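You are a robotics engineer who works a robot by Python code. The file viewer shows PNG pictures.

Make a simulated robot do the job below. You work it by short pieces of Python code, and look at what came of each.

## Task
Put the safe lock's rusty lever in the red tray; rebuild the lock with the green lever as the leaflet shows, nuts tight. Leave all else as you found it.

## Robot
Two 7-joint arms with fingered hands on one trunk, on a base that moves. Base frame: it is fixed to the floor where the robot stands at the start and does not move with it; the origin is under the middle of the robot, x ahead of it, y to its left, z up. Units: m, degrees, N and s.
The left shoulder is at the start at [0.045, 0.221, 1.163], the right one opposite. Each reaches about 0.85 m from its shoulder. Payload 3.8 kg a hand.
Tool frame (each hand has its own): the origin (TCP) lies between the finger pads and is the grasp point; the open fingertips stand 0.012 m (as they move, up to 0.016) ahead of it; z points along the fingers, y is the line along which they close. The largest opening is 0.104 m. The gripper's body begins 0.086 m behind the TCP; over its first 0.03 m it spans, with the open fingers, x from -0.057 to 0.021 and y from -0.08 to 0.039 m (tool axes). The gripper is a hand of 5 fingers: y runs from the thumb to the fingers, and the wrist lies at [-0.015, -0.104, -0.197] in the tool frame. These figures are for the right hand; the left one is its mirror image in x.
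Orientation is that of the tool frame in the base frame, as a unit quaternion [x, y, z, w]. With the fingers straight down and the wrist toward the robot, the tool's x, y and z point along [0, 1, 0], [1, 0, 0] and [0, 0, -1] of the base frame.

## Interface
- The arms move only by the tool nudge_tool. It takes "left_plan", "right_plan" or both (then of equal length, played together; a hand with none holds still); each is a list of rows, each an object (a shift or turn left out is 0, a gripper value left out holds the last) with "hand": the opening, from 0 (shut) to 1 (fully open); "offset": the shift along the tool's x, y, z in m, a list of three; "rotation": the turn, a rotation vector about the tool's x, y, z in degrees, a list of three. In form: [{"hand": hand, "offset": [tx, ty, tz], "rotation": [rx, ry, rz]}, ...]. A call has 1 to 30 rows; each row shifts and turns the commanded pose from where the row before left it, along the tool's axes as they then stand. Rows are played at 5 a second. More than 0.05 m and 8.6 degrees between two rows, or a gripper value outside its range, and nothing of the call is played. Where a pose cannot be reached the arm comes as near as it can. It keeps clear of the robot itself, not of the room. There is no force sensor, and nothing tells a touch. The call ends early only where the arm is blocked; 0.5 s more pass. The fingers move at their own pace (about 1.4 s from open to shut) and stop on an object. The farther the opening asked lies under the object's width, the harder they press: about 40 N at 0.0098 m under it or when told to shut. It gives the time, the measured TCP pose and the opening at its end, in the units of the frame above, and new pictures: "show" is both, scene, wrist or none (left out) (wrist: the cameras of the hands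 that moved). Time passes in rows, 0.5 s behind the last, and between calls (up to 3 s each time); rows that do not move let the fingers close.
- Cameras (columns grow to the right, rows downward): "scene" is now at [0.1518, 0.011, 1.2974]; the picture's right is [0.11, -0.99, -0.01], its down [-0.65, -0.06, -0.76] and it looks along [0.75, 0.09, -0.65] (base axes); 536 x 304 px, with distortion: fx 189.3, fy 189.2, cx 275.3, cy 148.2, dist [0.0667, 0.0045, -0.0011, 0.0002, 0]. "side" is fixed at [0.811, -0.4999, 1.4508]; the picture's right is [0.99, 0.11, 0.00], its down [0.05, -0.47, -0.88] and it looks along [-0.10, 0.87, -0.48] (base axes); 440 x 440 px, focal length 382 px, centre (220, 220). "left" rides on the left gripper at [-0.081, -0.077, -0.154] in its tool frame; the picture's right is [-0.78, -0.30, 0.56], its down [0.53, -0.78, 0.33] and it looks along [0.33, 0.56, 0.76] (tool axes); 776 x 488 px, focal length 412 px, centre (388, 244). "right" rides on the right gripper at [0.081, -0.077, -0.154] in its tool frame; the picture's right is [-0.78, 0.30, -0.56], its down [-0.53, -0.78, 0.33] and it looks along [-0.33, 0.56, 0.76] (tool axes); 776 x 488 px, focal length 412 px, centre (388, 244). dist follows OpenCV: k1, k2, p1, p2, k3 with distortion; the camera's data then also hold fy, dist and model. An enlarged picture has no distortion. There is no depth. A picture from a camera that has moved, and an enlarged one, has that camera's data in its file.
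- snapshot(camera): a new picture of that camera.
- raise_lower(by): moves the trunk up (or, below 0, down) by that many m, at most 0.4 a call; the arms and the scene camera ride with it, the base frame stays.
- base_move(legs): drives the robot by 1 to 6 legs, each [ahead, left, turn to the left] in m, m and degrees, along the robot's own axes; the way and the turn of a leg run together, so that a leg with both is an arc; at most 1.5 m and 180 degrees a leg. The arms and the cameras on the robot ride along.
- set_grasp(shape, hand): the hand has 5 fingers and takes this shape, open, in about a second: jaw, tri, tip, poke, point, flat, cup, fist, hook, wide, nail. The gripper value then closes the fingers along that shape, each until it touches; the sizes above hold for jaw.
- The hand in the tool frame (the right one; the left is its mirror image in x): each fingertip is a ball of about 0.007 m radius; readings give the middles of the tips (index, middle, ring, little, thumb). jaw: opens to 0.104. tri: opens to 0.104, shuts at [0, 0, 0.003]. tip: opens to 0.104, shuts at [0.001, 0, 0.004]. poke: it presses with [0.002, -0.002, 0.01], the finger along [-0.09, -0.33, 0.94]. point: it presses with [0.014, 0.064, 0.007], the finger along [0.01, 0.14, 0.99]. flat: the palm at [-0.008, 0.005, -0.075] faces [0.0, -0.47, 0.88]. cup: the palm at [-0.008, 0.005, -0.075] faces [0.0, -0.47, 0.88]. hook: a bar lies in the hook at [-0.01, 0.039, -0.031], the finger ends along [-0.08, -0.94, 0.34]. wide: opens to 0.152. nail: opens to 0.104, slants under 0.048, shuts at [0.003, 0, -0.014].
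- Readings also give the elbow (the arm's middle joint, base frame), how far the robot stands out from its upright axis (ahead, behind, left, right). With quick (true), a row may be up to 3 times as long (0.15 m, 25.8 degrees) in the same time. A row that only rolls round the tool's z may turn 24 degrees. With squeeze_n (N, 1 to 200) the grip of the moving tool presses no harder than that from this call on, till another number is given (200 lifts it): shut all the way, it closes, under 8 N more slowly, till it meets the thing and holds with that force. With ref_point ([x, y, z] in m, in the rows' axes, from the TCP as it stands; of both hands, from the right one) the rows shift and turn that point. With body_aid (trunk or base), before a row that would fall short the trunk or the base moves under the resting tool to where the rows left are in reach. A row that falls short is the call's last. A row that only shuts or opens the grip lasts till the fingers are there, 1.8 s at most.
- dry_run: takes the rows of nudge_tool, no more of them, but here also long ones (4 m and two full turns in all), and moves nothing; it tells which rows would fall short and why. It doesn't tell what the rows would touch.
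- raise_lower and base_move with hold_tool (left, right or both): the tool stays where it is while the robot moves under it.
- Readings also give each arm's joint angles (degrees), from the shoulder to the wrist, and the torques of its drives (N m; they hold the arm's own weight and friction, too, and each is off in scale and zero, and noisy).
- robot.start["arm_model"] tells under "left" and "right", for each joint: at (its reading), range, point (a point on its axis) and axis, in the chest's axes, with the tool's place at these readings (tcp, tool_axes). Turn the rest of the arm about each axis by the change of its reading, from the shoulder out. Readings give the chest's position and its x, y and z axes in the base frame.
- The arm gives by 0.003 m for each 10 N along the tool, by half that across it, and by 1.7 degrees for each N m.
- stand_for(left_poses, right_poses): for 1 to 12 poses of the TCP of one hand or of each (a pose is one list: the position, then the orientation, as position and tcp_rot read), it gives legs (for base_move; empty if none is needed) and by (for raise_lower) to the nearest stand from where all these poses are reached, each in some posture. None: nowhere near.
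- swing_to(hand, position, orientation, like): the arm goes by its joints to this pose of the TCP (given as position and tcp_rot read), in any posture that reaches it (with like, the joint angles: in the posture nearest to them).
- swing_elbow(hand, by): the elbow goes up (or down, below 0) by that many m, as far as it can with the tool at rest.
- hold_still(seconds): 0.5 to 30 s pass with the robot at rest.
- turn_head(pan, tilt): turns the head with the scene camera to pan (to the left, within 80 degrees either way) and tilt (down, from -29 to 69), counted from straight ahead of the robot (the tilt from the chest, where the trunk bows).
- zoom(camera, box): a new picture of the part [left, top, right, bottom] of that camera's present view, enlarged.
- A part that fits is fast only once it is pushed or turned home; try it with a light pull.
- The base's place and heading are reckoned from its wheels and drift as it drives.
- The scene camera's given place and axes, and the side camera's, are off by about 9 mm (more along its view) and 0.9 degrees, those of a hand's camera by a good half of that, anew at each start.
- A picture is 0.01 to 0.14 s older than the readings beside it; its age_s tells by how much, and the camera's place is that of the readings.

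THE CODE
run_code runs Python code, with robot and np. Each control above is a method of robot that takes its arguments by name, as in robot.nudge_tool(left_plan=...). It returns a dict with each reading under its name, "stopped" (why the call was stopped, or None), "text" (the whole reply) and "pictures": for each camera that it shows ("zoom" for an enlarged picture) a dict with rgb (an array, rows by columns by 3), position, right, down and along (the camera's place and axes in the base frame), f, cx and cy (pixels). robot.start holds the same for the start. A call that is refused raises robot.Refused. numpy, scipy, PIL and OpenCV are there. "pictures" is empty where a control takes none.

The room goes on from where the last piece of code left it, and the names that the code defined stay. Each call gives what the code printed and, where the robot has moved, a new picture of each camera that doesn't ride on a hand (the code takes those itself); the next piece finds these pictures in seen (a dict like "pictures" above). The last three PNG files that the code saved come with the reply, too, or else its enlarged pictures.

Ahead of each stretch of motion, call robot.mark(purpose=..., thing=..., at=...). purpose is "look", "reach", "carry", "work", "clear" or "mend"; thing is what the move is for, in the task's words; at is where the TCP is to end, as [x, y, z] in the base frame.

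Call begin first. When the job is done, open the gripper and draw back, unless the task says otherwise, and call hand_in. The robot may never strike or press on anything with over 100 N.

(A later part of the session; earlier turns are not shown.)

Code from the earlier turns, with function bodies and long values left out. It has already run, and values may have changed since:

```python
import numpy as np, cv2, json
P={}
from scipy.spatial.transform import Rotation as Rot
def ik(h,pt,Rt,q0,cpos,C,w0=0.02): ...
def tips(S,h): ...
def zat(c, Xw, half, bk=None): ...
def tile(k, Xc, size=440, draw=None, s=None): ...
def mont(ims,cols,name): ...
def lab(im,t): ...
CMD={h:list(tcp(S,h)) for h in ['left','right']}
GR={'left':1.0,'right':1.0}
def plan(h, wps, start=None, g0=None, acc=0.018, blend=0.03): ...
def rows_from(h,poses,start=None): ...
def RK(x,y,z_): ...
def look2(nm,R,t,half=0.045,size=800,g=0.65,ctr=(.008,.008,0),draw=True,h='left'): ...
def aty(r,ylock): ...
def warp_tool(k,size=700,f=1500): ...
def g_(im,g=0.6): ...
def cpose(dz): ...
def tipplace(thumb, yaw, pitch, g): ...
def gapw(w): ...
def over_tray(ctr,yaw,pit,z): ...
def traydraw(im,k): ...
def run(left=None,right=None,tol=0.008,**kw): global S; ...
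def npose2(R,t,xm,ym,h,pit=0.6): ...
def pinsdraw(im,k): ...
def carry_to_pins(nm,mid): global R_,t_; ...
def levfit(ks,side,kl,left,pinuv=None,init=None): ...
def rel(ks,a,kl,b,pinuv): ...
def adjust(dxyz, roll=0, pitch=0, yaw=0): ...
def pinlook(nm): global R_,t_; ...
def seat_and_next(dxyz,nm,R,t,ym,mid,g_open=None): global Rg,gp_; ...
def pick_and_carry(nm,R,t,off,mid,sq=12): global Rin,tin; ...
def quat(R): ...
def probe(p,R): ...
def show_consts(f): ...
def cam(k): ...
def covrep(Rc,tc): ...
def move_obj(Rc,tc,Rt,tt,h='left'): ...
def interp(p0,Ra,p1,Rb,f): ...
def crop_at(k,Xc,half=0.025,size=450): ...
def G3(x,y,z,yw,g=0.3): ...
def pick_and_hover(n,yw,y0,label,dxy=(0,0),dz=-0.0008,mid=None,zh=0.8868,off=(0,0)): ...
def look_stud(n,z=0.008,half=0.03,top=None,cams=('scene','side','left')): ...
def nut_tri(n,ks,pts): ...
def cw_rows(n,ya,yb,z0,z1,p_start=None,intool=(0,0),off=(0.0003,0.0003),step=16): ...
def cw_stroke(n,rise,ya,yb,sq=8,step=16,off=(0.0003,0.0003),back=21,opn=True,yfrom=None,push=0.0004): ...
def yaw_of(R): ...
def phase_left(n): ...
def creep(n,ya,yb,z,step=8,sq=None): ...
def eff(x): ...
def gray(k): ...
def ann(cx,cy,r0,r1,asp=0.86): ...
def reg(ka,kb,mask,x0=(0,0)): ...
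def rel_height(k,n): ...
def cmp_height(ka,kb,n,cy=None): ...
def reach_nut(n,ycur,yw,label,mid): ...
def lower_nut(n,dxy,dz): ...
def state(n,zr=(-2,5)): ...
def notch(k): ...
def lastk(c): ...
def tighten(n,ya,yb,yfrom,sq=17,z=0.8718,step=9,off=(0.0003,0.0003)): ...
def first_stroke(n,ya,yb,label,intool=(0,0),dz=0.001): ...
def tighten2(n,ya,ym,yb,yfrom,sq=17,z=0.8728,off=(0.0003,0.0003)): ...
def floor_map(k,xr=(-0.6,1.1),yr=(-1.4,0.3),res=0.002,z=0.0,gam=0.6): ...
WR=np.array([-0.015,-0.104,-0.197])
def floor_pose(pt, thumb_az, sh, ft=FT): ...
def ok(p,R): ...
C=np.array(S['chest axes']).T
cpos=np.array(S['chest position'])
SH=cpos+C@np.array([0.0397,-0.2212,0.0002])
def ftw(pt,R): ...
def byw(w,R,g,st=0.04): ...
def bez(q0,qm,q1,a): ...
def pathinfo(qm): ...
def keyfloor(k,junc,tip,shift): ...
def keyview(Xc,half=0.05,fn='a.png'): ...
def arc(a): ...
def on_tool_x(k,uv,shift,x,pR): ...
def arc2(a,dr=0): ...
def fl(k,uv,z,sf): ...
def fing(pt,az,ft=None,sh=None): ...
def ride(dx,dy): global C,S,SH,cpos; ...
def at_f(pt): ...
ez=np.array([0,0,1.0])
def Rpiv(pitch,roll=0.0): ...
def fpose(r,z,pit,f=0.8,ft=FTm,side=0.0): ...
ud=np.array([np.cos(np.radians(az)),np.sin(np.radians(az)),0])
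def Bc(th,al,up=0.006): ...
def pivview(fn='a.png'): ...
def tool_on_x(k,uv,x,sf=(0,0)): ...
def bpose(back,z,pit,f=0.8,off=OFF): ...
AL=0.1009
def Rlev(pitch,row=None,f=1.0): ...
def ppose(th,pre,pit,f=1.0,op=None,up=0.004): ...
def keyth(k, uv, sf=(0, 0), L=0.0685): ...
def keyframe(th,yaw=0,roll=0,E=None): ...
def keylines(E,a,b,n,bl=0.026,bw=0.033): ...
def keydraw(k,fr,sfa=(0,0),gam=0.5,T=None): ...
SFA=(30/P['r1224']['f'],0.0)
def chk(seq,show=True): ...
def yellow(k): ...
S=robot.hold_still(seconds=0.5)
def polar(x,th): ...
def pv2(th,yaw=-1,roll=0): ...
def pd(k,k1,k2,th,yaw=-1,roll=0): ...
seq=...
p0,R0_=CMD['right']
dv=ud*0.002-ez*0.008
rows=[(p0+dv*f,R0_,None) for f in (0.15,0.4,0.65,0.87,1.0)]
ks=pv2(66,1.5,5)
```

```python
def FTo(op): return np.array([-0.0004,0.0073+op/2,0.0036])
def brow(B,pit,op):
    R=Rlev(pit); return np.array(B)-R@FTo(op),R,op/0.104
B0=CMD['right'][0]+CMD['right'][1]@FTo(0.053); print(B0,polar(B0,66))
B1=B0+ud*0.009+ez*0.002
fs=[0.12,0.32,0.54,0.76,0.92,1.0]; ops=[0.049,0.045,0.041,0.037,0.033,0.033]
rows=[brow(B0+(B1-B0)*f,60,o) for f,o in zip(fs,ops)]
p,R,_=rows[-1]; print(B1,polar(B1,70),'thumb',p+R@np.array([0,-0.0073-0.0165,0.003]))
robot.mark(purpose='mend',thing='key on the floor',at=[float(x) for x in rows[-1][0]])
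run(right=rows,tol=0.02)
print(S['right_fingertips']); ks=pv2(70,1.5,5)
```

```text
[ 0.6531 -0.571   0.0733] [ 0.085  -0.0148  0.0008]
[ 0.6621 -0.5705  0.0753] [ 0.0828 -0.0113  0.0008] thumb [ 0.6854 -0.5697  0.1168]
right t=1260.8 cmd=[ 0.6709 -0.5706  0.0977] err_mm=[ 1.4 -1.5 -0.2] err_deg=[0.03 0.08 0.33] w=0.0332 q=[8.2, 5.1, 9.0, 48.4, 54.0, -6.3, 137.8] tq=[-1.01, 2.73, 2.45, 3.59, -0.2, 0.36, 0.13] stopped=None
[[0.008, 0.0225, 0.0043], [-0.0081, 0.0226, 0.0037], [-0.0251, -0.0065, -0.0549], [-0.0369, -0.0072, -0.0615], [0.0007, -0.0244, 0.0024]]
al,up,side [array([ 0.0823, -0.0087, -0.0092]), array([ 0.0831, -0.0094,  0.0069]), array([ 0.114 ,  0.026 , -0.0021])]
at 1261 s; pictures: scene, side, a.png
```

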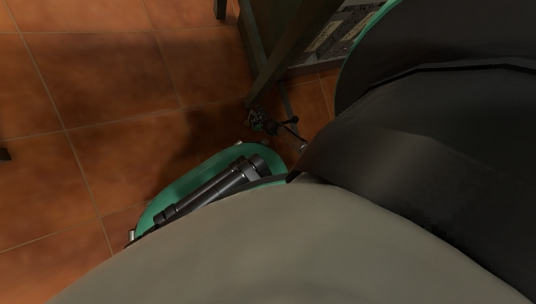

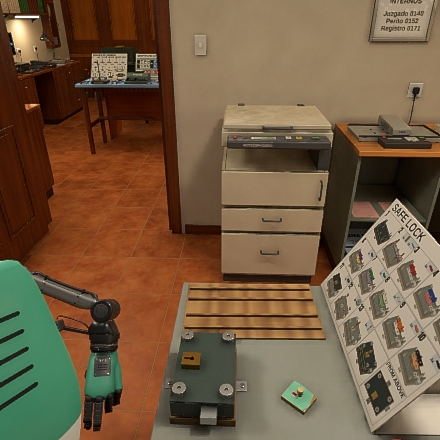

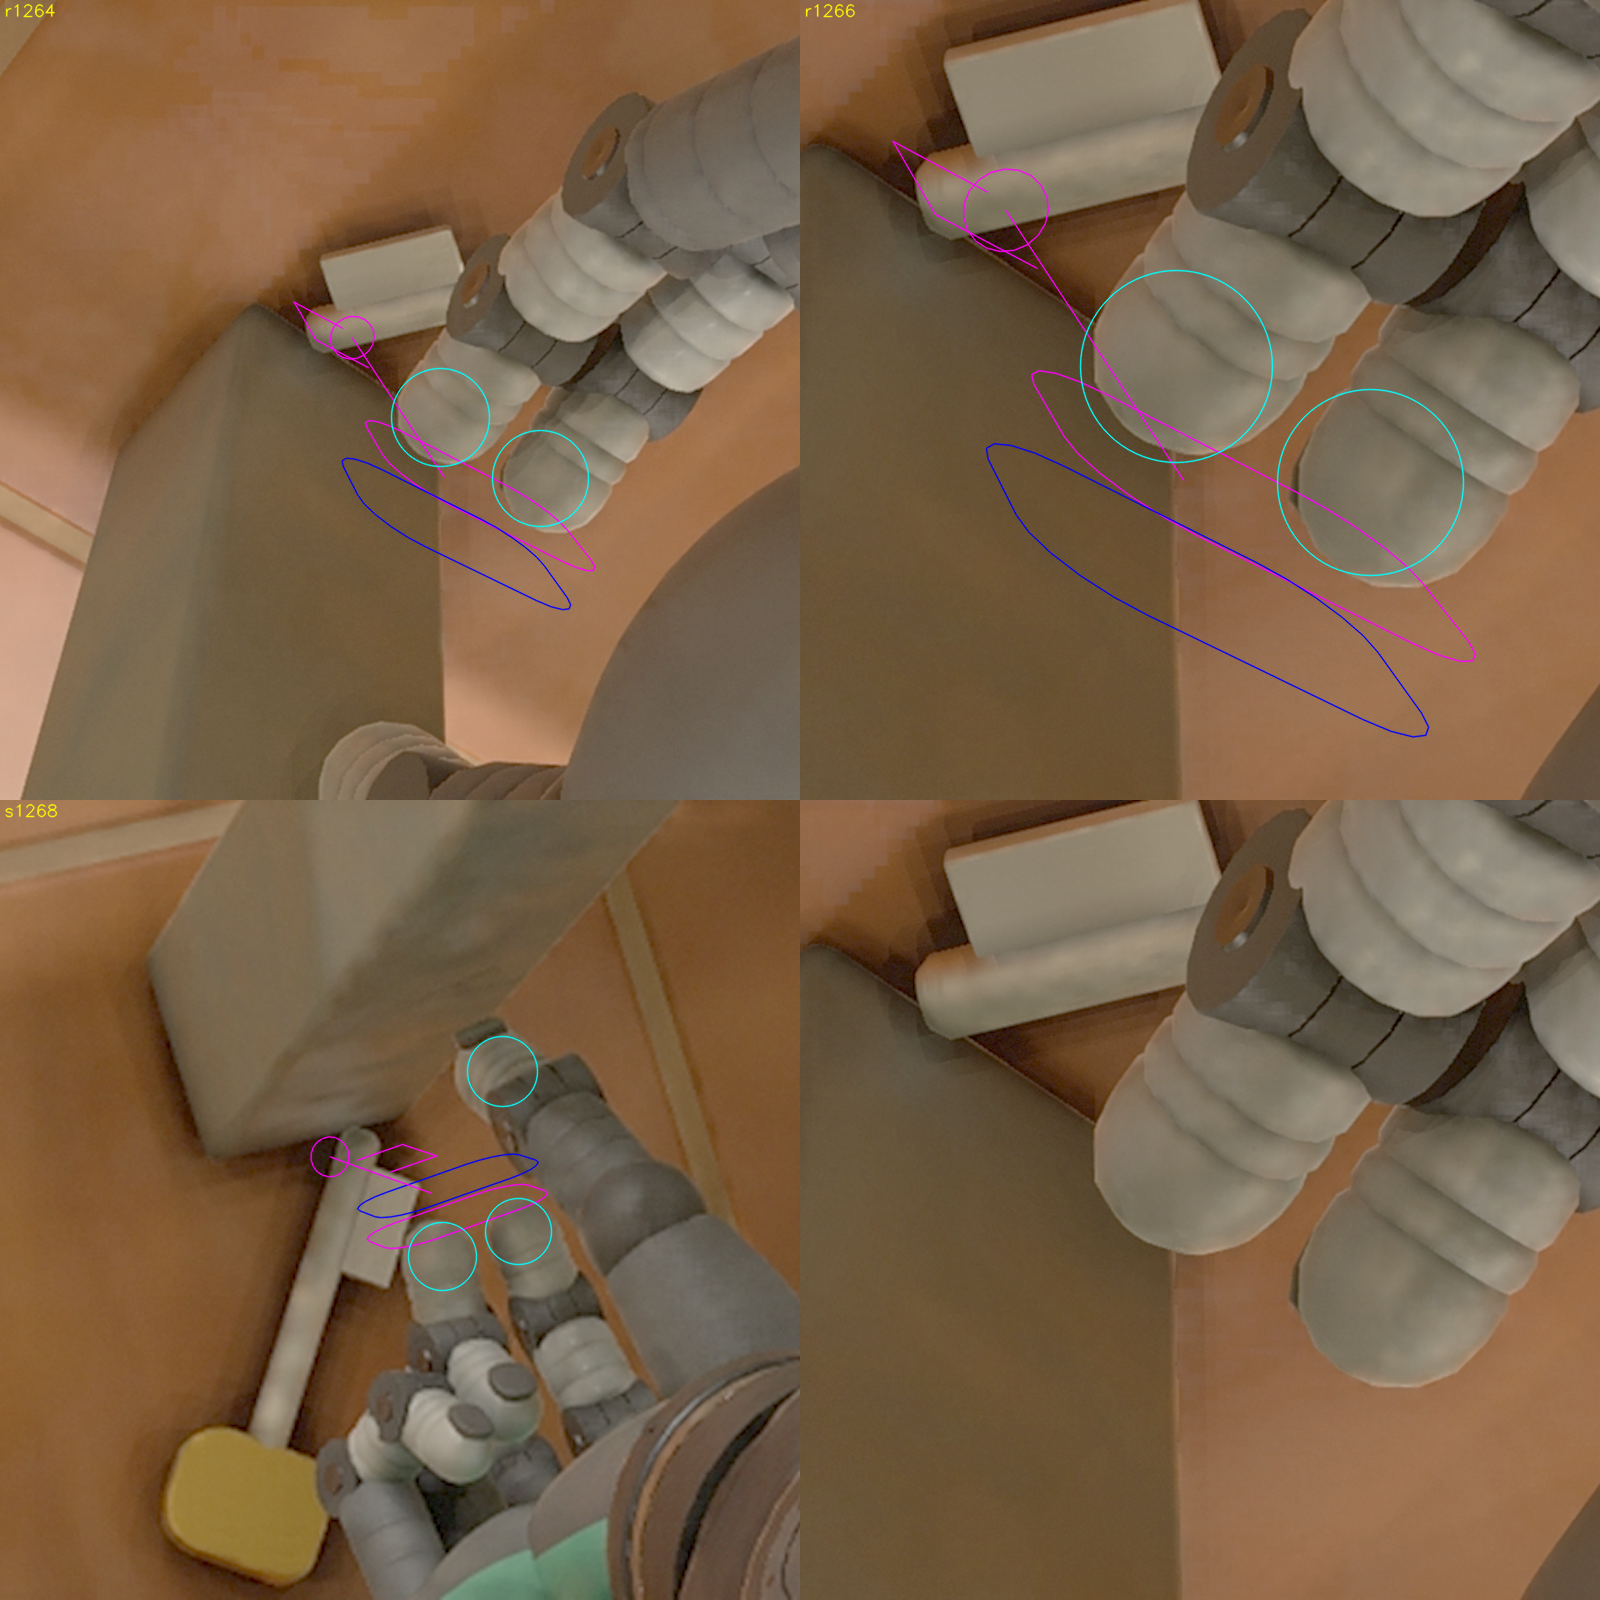

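```python
k2=zat('scene',np.array([0.665,-0.55,0.005]),0.08); im2=np.ascontiguousarray(g_(tile(k2,None,900),0.55)); lab(im2,k2)
k=zat('right',np.array([0.675,-0.555,0.005]),0.06); im=np.ascontiguousarray(g_(tile(k,None,900),0.55)); lab(im,k)
mont([im2,im],2,'a.png')
```

```text
at 1261 s; pictures: a.png
```

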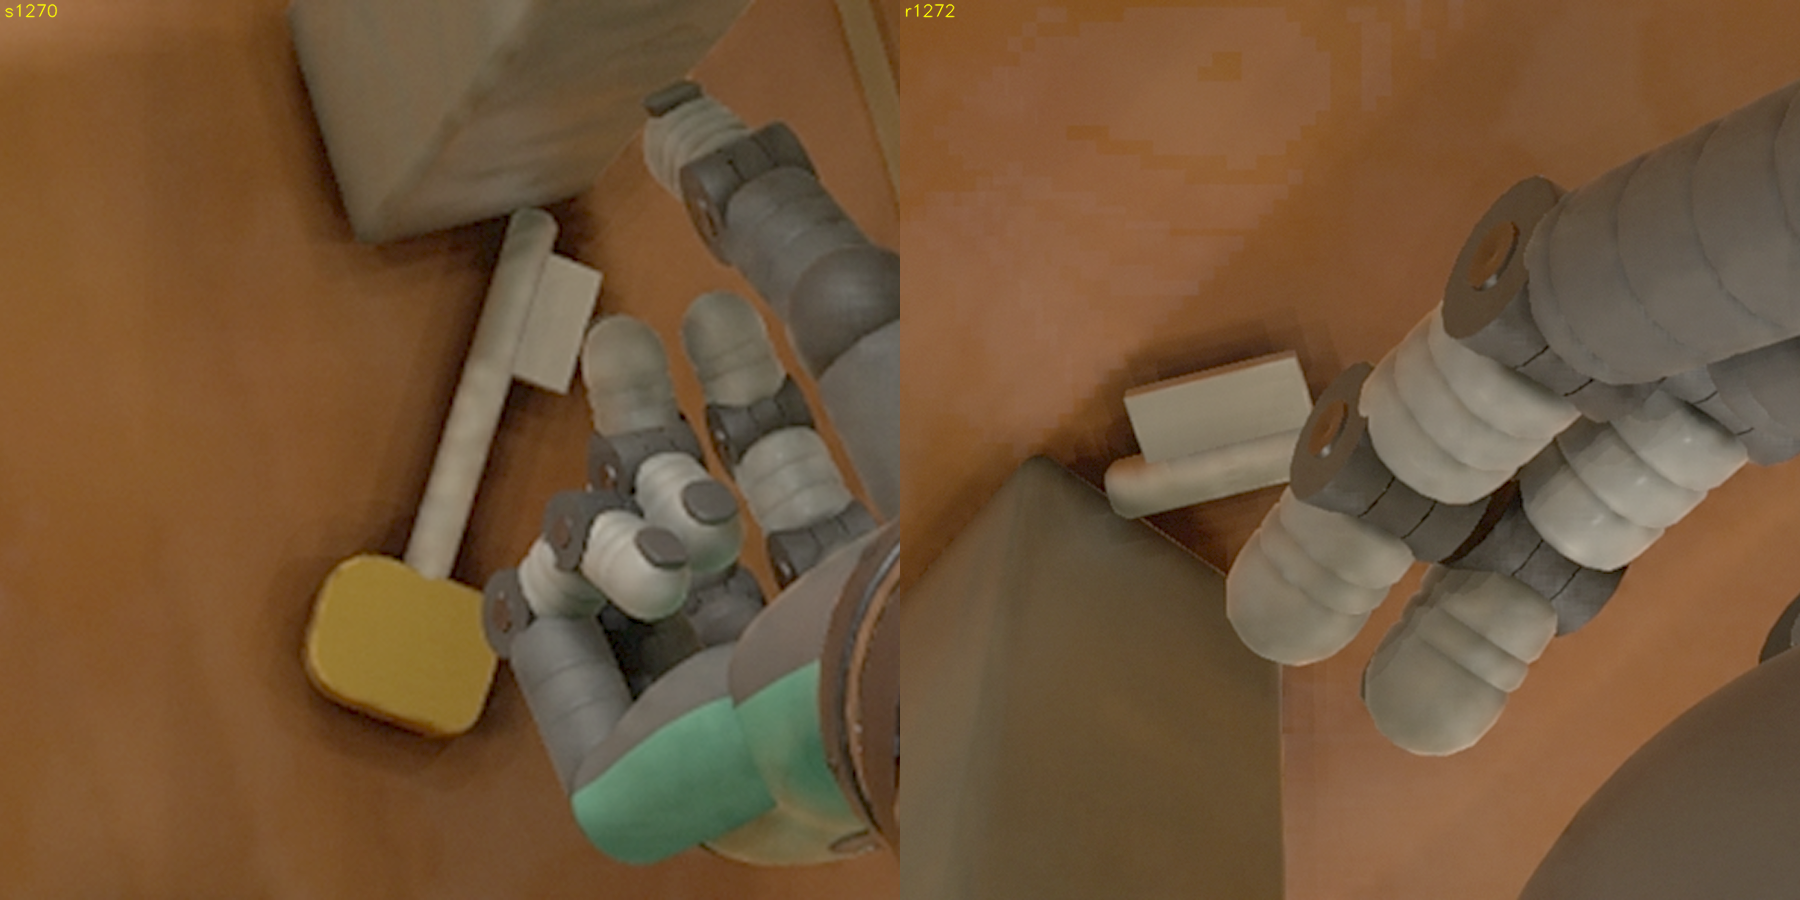

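```python
a,b,d=keyfloor('s1270',(427,575),(538,213),(0,0)); print(fl('s1270',(360,243),0,(0,0)),fl('s1270',(592,192),0,(0,0)))
TIP=b-d*0.001; h0=np.degrees(np.arctan2(d[1],d[0]))
FTI=np.array([0.006,0.059,0.003])   # index tip in jaw
def sidept(h,r=0.080,gap=0.0):
    u=np.array([np.cos(np.radians(h)),np.sin(np.radians(h)),0]); n=np.array([-u[1],u[0],0])
    return TIP-u*r+n*(0.0163+0.0066+gap)
q=np.array(S['right_joint angles'],float)
for h,gap,z,pit in [(h0,0.007,0.03,48),(h0,0.007,0.0095,48),(h0,0,0.0095,48),(-20,0,0.0095,49),(-10,0,0.0095,50),(3.6,0,0.0095,51)]:
    m=sidept(h,gap=gap); m[2]=z; R=Rpiv(pit); p=m-R@FTI
    q,e=ik('right',p,R,q,cpos,C); print(round(h,1),np.round(m,4),np.round(q),round(e,2),round(np.linalg.norm(p+R@WR-SH),4),'thumb',np.round(p+R@np.array([0,-0.06,0.002]),3),'little',np.round(p+R@np.array([-0.043,0.057,-0.019]),3))
```

```text
junction [ 0.6458 -0.5403  0.004 ] tip [ 0.7041 -0.5762  0.004 ] len 0.0684 az -31.6
[ 0.7053 -0.5448  0.    ] [ 0.7068 -0.5879  0.    ]
-31.6 [ 0.6508 -0.5083  0.03  ] [ 21.  -9.  30.  44.  -1. -21. 166.] 0.04 0.5969 thumb [ 0.729 -0.497  0.119] little [ 0.633 -0.46   0.046]
-31.6 [ 0.6508 -0.5083  0.0095] [ 29.  -4.  31.  27.  -1. -13. 166.] 0.01 0.617 thumb [ 0.729 -0.497  0.099] little [ 0.633 -0.46   0.026]
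-31.6 [ 0.6471 -0.5142  0.0095] [ 28.  -4.  29.  28.   2. -13. 165.] 0.0 0.6163 thumb [ 0.725 -0.503  0.099] little [ 0.629 -0.466  0.026]
-20 [ 0.6359 -0.5268  0.0095] [ 24.  -3.  25.  30.   9. -12. 163.] 0.01 0.6144 thumb [ 0.713 -0.516  0.1  ] little [ 0.618 -0.479  0.025]
-10 [ 0.6284 -0.5392  0.0095] [ 22.  -1.  20.  31.  16. -10. 161.] 0.01 0.6138 thumb [ 0.704 -0.529  0.101] little [ 0.61  -0.491  0.025]
3.6 [ 0.6219 -0.5579  0.0095] [ 20.   3.  12.  31.  27.  -7. 160.] 0.02 0.6142 thumb [ 0.696 -0.547  0.103] little [ 0.603 -0.51   0.025]
at 1261 s; pictures: none, as the robot has not moved
```

```python
RA=Rpiv(57,3); pA=np.array([0.645,-0.535,0.060])-RA@np.array([0.006,0.037,0.003])
m=sidept(h0,gap=0.008); m[2]=0.028; RB=Rpiv(48.5,5); pB=m-RB@FTI
robot.mark(purpose='mend',thing='key on the floor',at=[float(x) for x in pB])
run(right=plan('right',[(pA,RA,0.06,0.025),(pB,RB,0.104,0.02)],blend=0.012))
S=robot.set_grasp(shape='jaw',hand='right'); GR['right']=1.0; print(S['stopped'],S['right_fingertips'],S['right_gripper_width'])
FTI=np.array(S['right_fingertips'][0]); T=tips(S,'right'); print(np.round(T,4))
wps=[]
for h,gap,z,pit in [(h0,0.007,0.0092,48.5),(h0,0,0.0092,48.5),(-22,0,0.0092,50),(-13,0,0.0092,51.5),(-4,0,0.0092,53),(4.0,0,0.0092,54)]:
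    m=sidept(h,gap=gap); m[2]=z; R=Rpiv(pit,5); wps.append((m-R@FTI+np.array([-0.0005,0.0003,0.0006]),R,None,0.007))
rows=plan('right',wps,blend=0.002); print(len(rows))
dr=robot.dry_run(right_plan=rows_from('right',rows)); print(dr['text'][:500])
```

```text
right t=1262.9 cmd=[ 0.688  -0.5031  0.0745] err_mm=[ 1.3 -0.5  1.1] err_deg=[ 0.08 -0.06 -0.07] w=0.099 q=[18.3, -0.5, 13.7, 44.1, 19.2, -21.0, 166.7] tq=[1.53, 1.4, 0.93, 3.22, 0.05, 0.09, 0.06] stopped=None
None [[0.0069, 0.0574, 0.0025], [-0.0106, 0.0591, 0.0041], [-0.0282, 0.0501, 0.0014], [-0.0428, 0.0463, -0.0137], [0.0002, -0.0582, 0.0025]] 0.1036
[[ 0.6532 -0.5088  0.0304]
 [ 0.6522 -0.4912  0.0296]
 [ 0.6551 -0.4742  0.0397]
 [ 0.6454 -0.4614  0.0537]
 [ 0.7297 -0.5049  0.1173]]
12
every row is in reach
right fingertips at the last pose, as now bent (base frame): [[0.622, -0.558, 0.008], [0.621, -0.54, 0.009], [0.622, -0.524, 0.017], [0.612, -0.51, 0.032], [0.69, -0.555, 0.104]]
at 1264 s; pictures: scene, side
```

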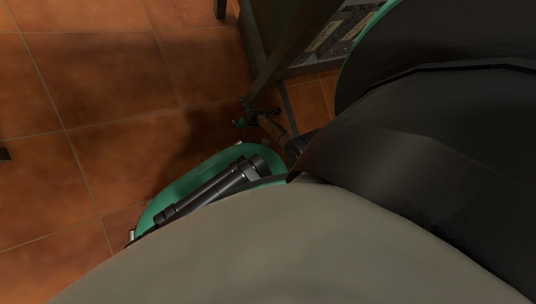

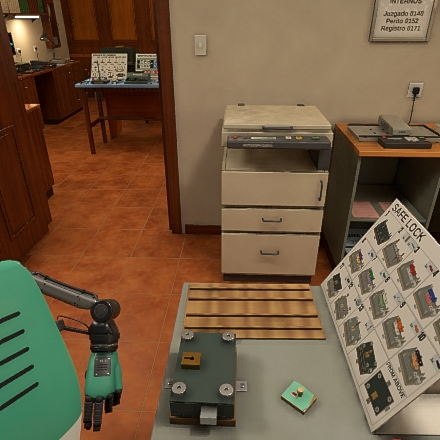

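```python
robot.mark(purpose='mend',thing='key on the floor',at=[float(x) for x in rows[-1][0]])
run(right=rows)
KJ=np.array([0.6375,-0.578,0.004])
k,k2,T=keyview(np.array([0.655,-0.57,0.005]),0.07); print(S['right_fingertips'],k,k2)
```

```text
right t=1266.7 cmd=[ 0.6528 -0.5534  0.0581] err_mm=[ 0.4 -1.4 -0.8] err_deg=[ 0.3   0.11 -0.07] w=0.1028 q=[20.0, 6.9, 3.9, 26.6, 101.8, -8.1, 95.5] tq=[-0.13, 2.83, 2.11, 1.9, -0.2, 0.08, 0.17] stopped=None
[[0.0061, 0.0565, 0.0024], [-0.0106, 0.0591, 0.0041]] [0.0014, -0.0581, 0.0023]
mid along, across, z [-0.0143  0.029   0.0091] row [ 0.0001 -0.0169  0.0015]
[[0.0061, 0.0565, 0.0024], [-0.0106, 0.0591, 0.0041], [-0.0266, 0.0605, 0.0004], [-0.0433, 0.057, -0.0191], [0.0014, -0.0581, 0.0023]] r1274 s1276
at 1267 s; pictures: scene, side, a.png
```

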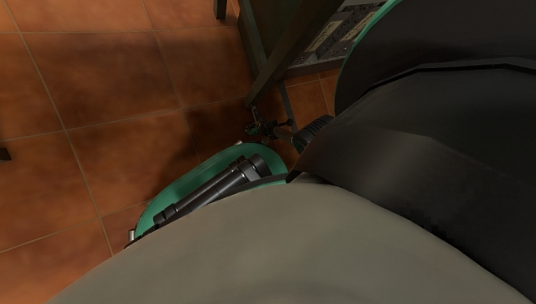

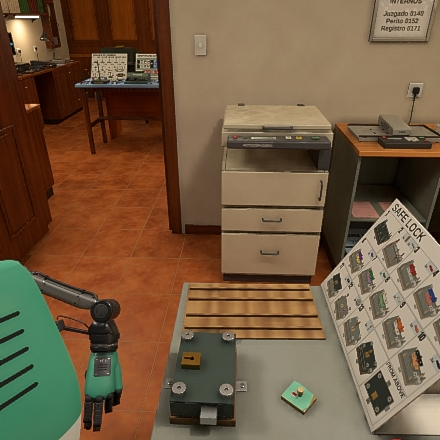

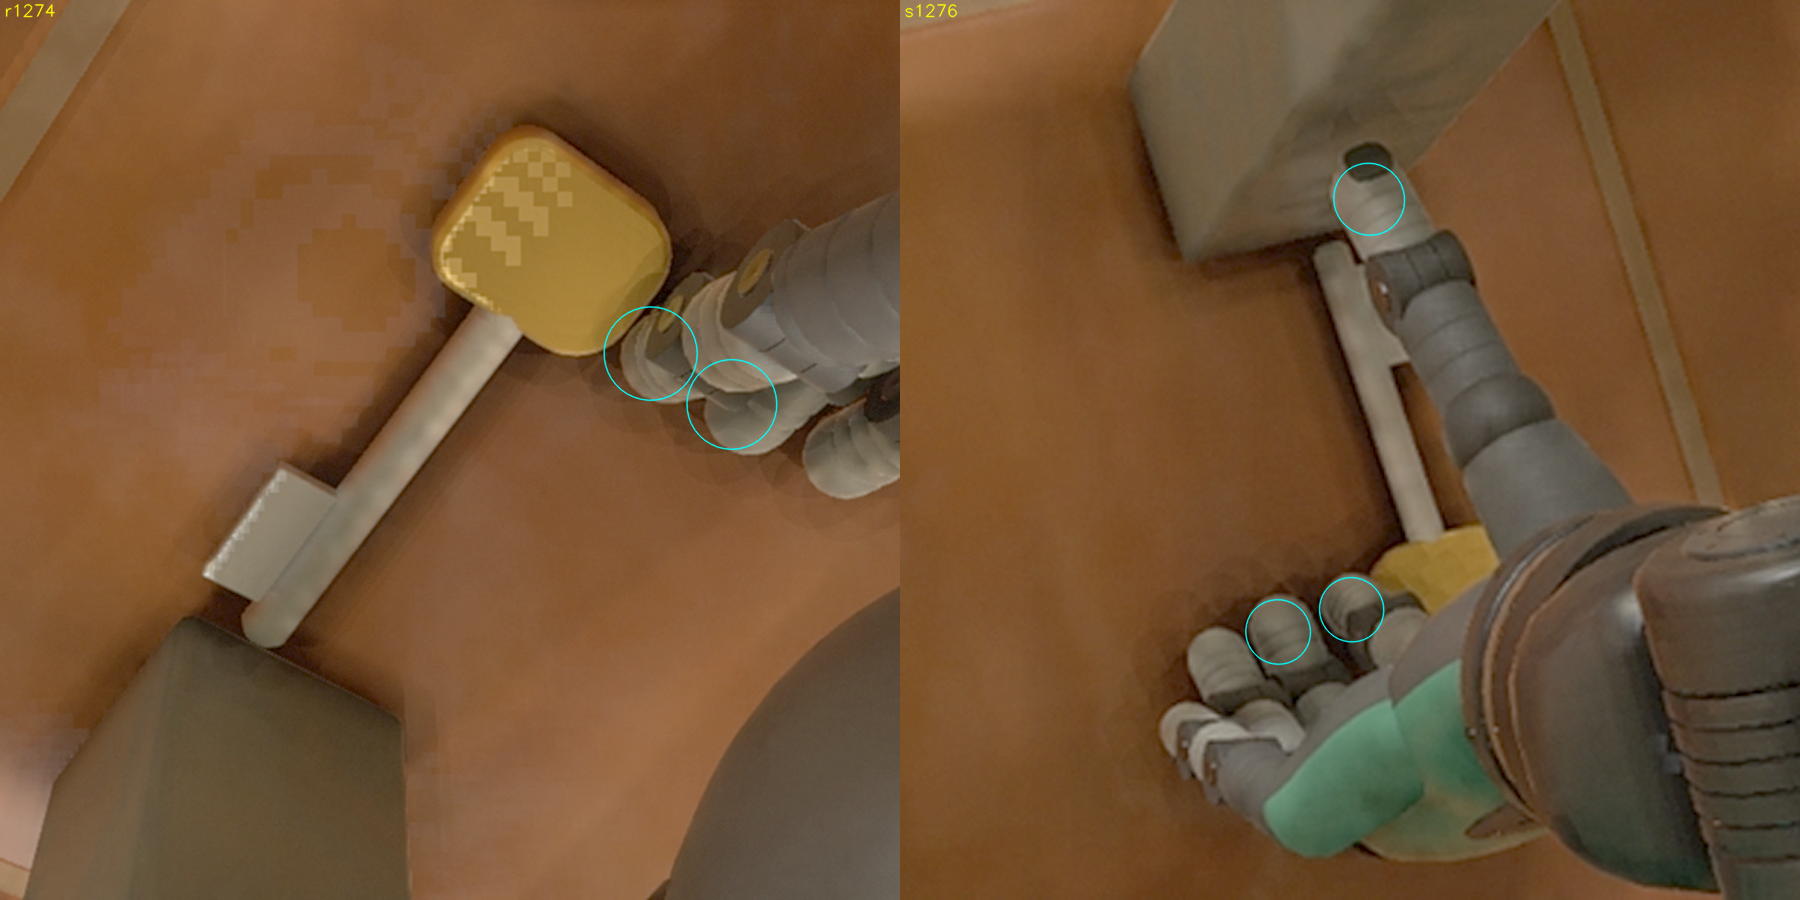

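```python
f_=P['r1274']['f']; sf=(0.0095*f_,0.002*f_); print(sf)
a,b,d=keyfloor('r1274',(499,318),(253,641),sf); print(fl('r1274',(186,615),0,sf),fl('r1274',(402,718),0,sf))
a2,b2,d2=keyfloor('s1276',(526,537),(428,241),(0,0)); print(fl('s1276',(285,262),0,(0,0)))
```

```text
(13.613422131147539, 2.8659836065573767)
junction [ 0.6342 -0.5798  0.004 ] tip [ 0.7034 -0.5747  0.004 ] len 0.0693 az 4.2
[ 0.7078 -0.5849  0.    ] [ 0.7048 -0.543   0.    ]
junction [ 0.6349 -0.5808  0.004 ] tip [ 0.7033 -0.5762  0.004 ] len 0.0685 az 3.9
[ 0.7052 -0.5445  0.    ]
at 1267 s; pictures: none, as the robot has not moved
```

```python
az=3.8; ud=np.array([np.cos(np.radians(az)),np.sin(np.radians(az)),0]); un=np.array([-ud[1],ud[0],0])
WP=np.array([0.7052,-0.5746,0.0]); SIDE=0.0045
def RJ(pit,rz=0.0,ry=0.0): return Rpiv(pit)@Rot.from_rotvec(np.radians([0,ry,rz])).as_matrix()
def FM(op): return np.array([-0.0107,0.0071+op/2,0.0041])
OFF=np.array([-0.0005,0.0008,0.0006])
def jrow(B,pit,rz,ry,op=None):
    R=RJ(pit,rz,ry); return np.array(B)+un*SIDE-R@FM(0.104 if op is None else op)+OFF,R,(None if op is None else op/0.104)
def flo(back,z): 
    m=WP-ud*(AL+back); m[2]=z; return m
Rj=RJ(43,4,-3.5); Tj=np.array(S['right_fingertips'])
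print(np.round((Tj[:4]-Tj[1])@Rj.T@np.array([ud,un,ez]).T,4))
p0=CMD['right'][0]
w0=(p0+un*0.003+ez*0.012-ud*0.003,CMD['right'][1],None,0.012)
w1=jrow(flo(0.009,0.022),45,4,-3.5); w2=jrow(flo(0.008,0.0080),43,4,-3.5); w3=jrow(flo(-0.0045,0.0082),43,4,-3.5)
q=np.array(S['right_joint angles'],float)
for p,R in (w0[:2],w1[:2],w2[:2],w3[:2]):
    q,e=ik('right',p,R,q,cpos,C); print(np.round(q),round(e,2),round(np.linalg.norm(p+R@WR-SH),4),np.round(p+R@np.array([0,-0.059,0.002]),3))
rows=plan('right',[w0,(w1[0],w1[1],None,0.015),(w2[0],w2[1],None,0.004),(w3[0],w3[1],None,0.0025)],blend=0.002); print(len(rows))
dr=robot.dry_run(right_plan=rows_from('right',rows)); print(dr['text'][:500])
```

```text
[[ 0.0006 -0.0169  0.0015]
 [ 0.      0.      0.    ]
 [-0.0034  0.0158  0.0032]
 [-0.014   0.031   0.0213]]
[ 14.   2.  15.  38.  62. -11. 124.] 0.1 0.6055 [ 0.686 -0.552  0.117]
[ 14.   5.  18.  40.  43. -22. 142.] 0.02 0.6038 [ 0.678 -0.59   0.106]
[ 22.   7.  18.  26.  49. -20. 135.] 0.02 0.6179 [ 0.682 -0.59   0.089]
[ 24.   8.  18.  24.  48. -20. 135.] 0.0 0.6194 [ 0.694 -0.589  0.09 ]
14
every row is in reach
right fingertips at the last pose, as now bent (base frame): [[0.61, -0.593, 0.009], [0.609, -0.576, 0.008], [0.605, -0.56, 0.013], [0.593, -0.546, 0.029], [0.695, -0.59, 0.089]]
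at 1267 s; pictures: scene, side
```

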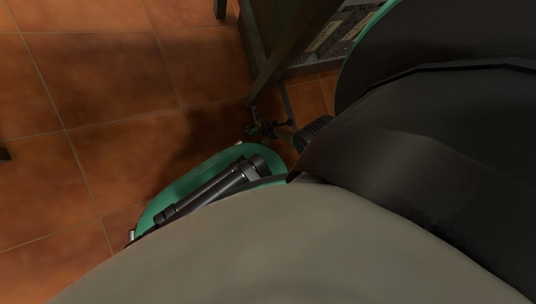

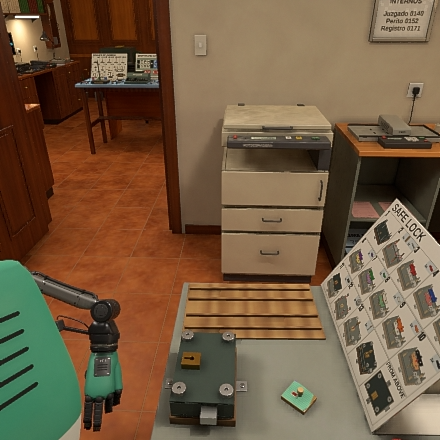

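```python
w1=jrow(flo(0.009,0.022),45,4.5,-2.5); w2=jrow(flo(0.008,0.0080),44,4.5,-2.5); w3=jrow(flo(-0.0045,0.0081),44,4.5,-2.5)
q,e=ik('right',w3[0],w3[1],q,cpos,C); print(np.round(q),round(e,2),round(np.linalg.norm(w3[0]+w3[1]@WR-SH),4))
rows=plan('right',[w0,(w1[0],w1[1],None,0.015),(w2[0],w2[1],None,0.004),(w3[0],w3[1],None,0.0025)],blend=0.002)
robot.mark(purpose='mend',thing='key on the floor',at=[float(x) for x in rows[-1][0]])
run(right=rows)
def pd(k,k1,k2,th,yaw=0,roll=0):
    T=tips(S,'right'); t=np.radians(th); fr=keyframe(th,yaw,roll,E=WP-ud*0.004*np.sin(t)+ez*0.004*np.cos(t))
    mont([keydraw(k,fr,SFA,T=T[:3]),keydraw(k1,fr,SFA,T=T[:3]),keydraw(k2,fr,T=T[[0,1,2,4]]),np.ascontiguousarray(g_(np.asarray(P[k1]['rgb']).astype(np.uint8),0.5))],2,'a.png')
    print('al,up,side',[polar(x,th) for x in T[[0,1,2,4]]])
def pv2(th,yaw=0,roll=0):
    T=tips(S,'right'); m=T[1]-un*0.003; print(S['right_fingertips'])
    k=zat('right',(m+WP)/2+(m-WP)*0.1,0.065); tile(k,None,800); k1=zat('right',m+(WP-m)*0.1,0.032); tile(k1,None,800); k2=zat('scene',(m+WP)/2,0.08); tile(k2,None,800)
    pd(k,k1,k2,th,yaw,roll); return k,k1,k2
ks=pv2(0)
```

```text
[ 23.   7.  19.  25.  49. -19. 135.] 0.0 0.6187
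right t=1270.5 cmd=[ 0.6485 -0.5885  0.0516] err_mm=[-2.3 -1.8 -1.3] err_deg=[0.12 0.61 0.38] w=0.1025 q=[23.4, 8.8, 12.9, 23.8, 52.3, -18.4, 136.7] tq=[3.67, 5.71, 2.27, 4.79, 0.27, 1.28, 0.02] stopped=None
[[0.0061, 0.0565, 0.0024], [-0.0106, 0.0591, 0.0041], [-0.0266, 0.0605, 0.0004], [-0.0433, 0.057, -0.0191], [-0.0003, -0.0589, 0.0022]]
al,up,side [array([ 0.0994,  0.0054, -0.0134]), array([0.0998, 0.0039, 0.0035]), array([0.103 , 0.007 , 0.0193]), array([ 0.0156,  0.085 , -0.0158])]
at 1271 s; pictures: scene, side, a.png
```

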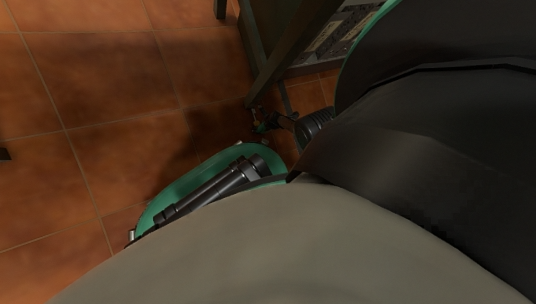

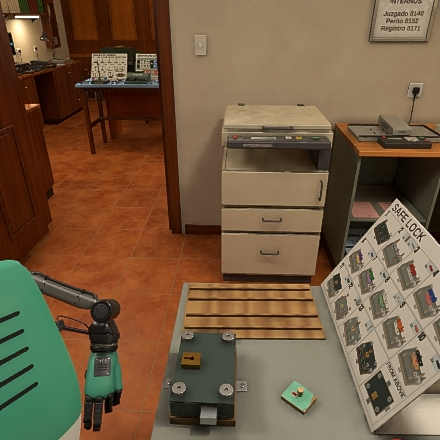

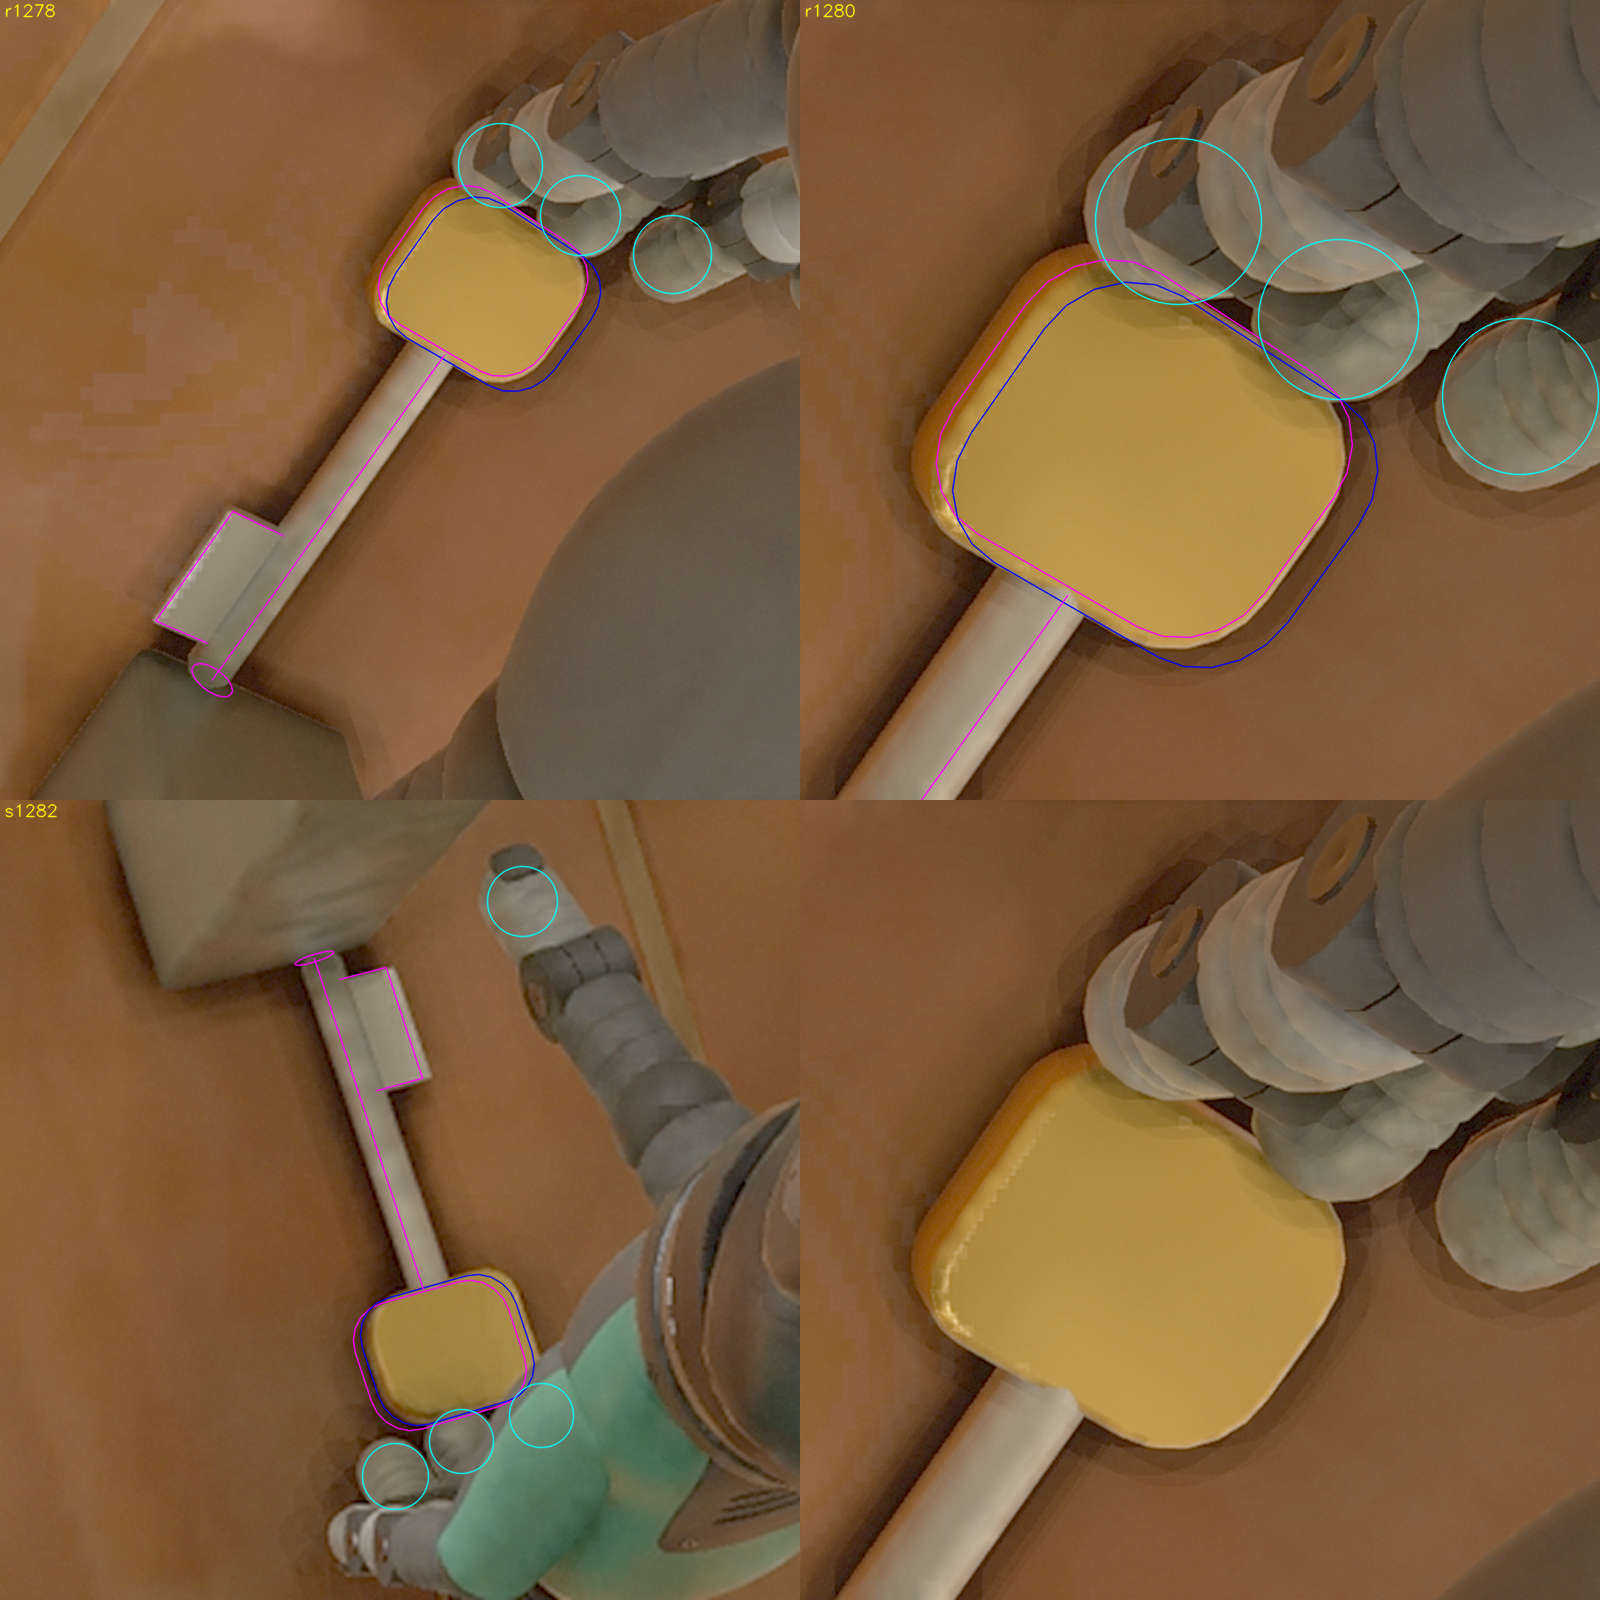

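```python
def arow(th,pre,pit,rz,ry,op=None,up=0.004): return jrow(Bc(th,AL-pre,up),pit,rz,ry,op)
seq=[(0.2,0.005,44.5,4.5,-2.5),(1.4,0.0053,46,4.5,-2.5),(3.5,0.0053,48,4.5,-2.5),(6.3,0.0052,50,4.5,-2.5),(10,0.005,52,4.5,-2.3),(14,0.0047,54,4.5,-2),(18,0.0044,55.5,4.5,-1.7),(22,0.0042,57,4.5,-1.4),(25.5,0.004,58,4.5,-1.1),(27.5,0.004,58.5,4.5,-1)]
rows=[arow(*s) for s in seq]
robot.mark(purpose='mend',thing='key on the floor',at=[float(x) for x in rows[-1][0]])
run(right=rows,tol=0.02)
ks=pv2(28,-1.5)
```

```text
right t=1273.0 cmd=[ 0.6466 -0.5886  0.104 ] err_mm=[-3.2 -1.7  0. ] err_deg=[0.   0.71 0.36] w=0.101 q=[4.0, 2.9, 16.2, 52.8, 62.8, -13.2, 127.1] tq=[1.24, 3.87, 2.6, 6.59, 0.28, 1.35, 0.08] stopped=None
[[0.0057, 0.0587, 0.0029], [-0.0109, 0.0584, 0.0037], [-0.0266, 0.0605, 0.0004], [-0.0433, 0.057, -0.0191], [-0.0003, -0.0589, 0.0022]]
al,up,side [array([ 0.1022,  0.0011, -0.0127]), array([0.1017, 0.0027, 0.0038]), array([0.1054, 0.002 , 0.0195]), array([ 0.0943,  0.1186, -0.0157])]
at 1273 s; pictures: scene, side, a.png
```

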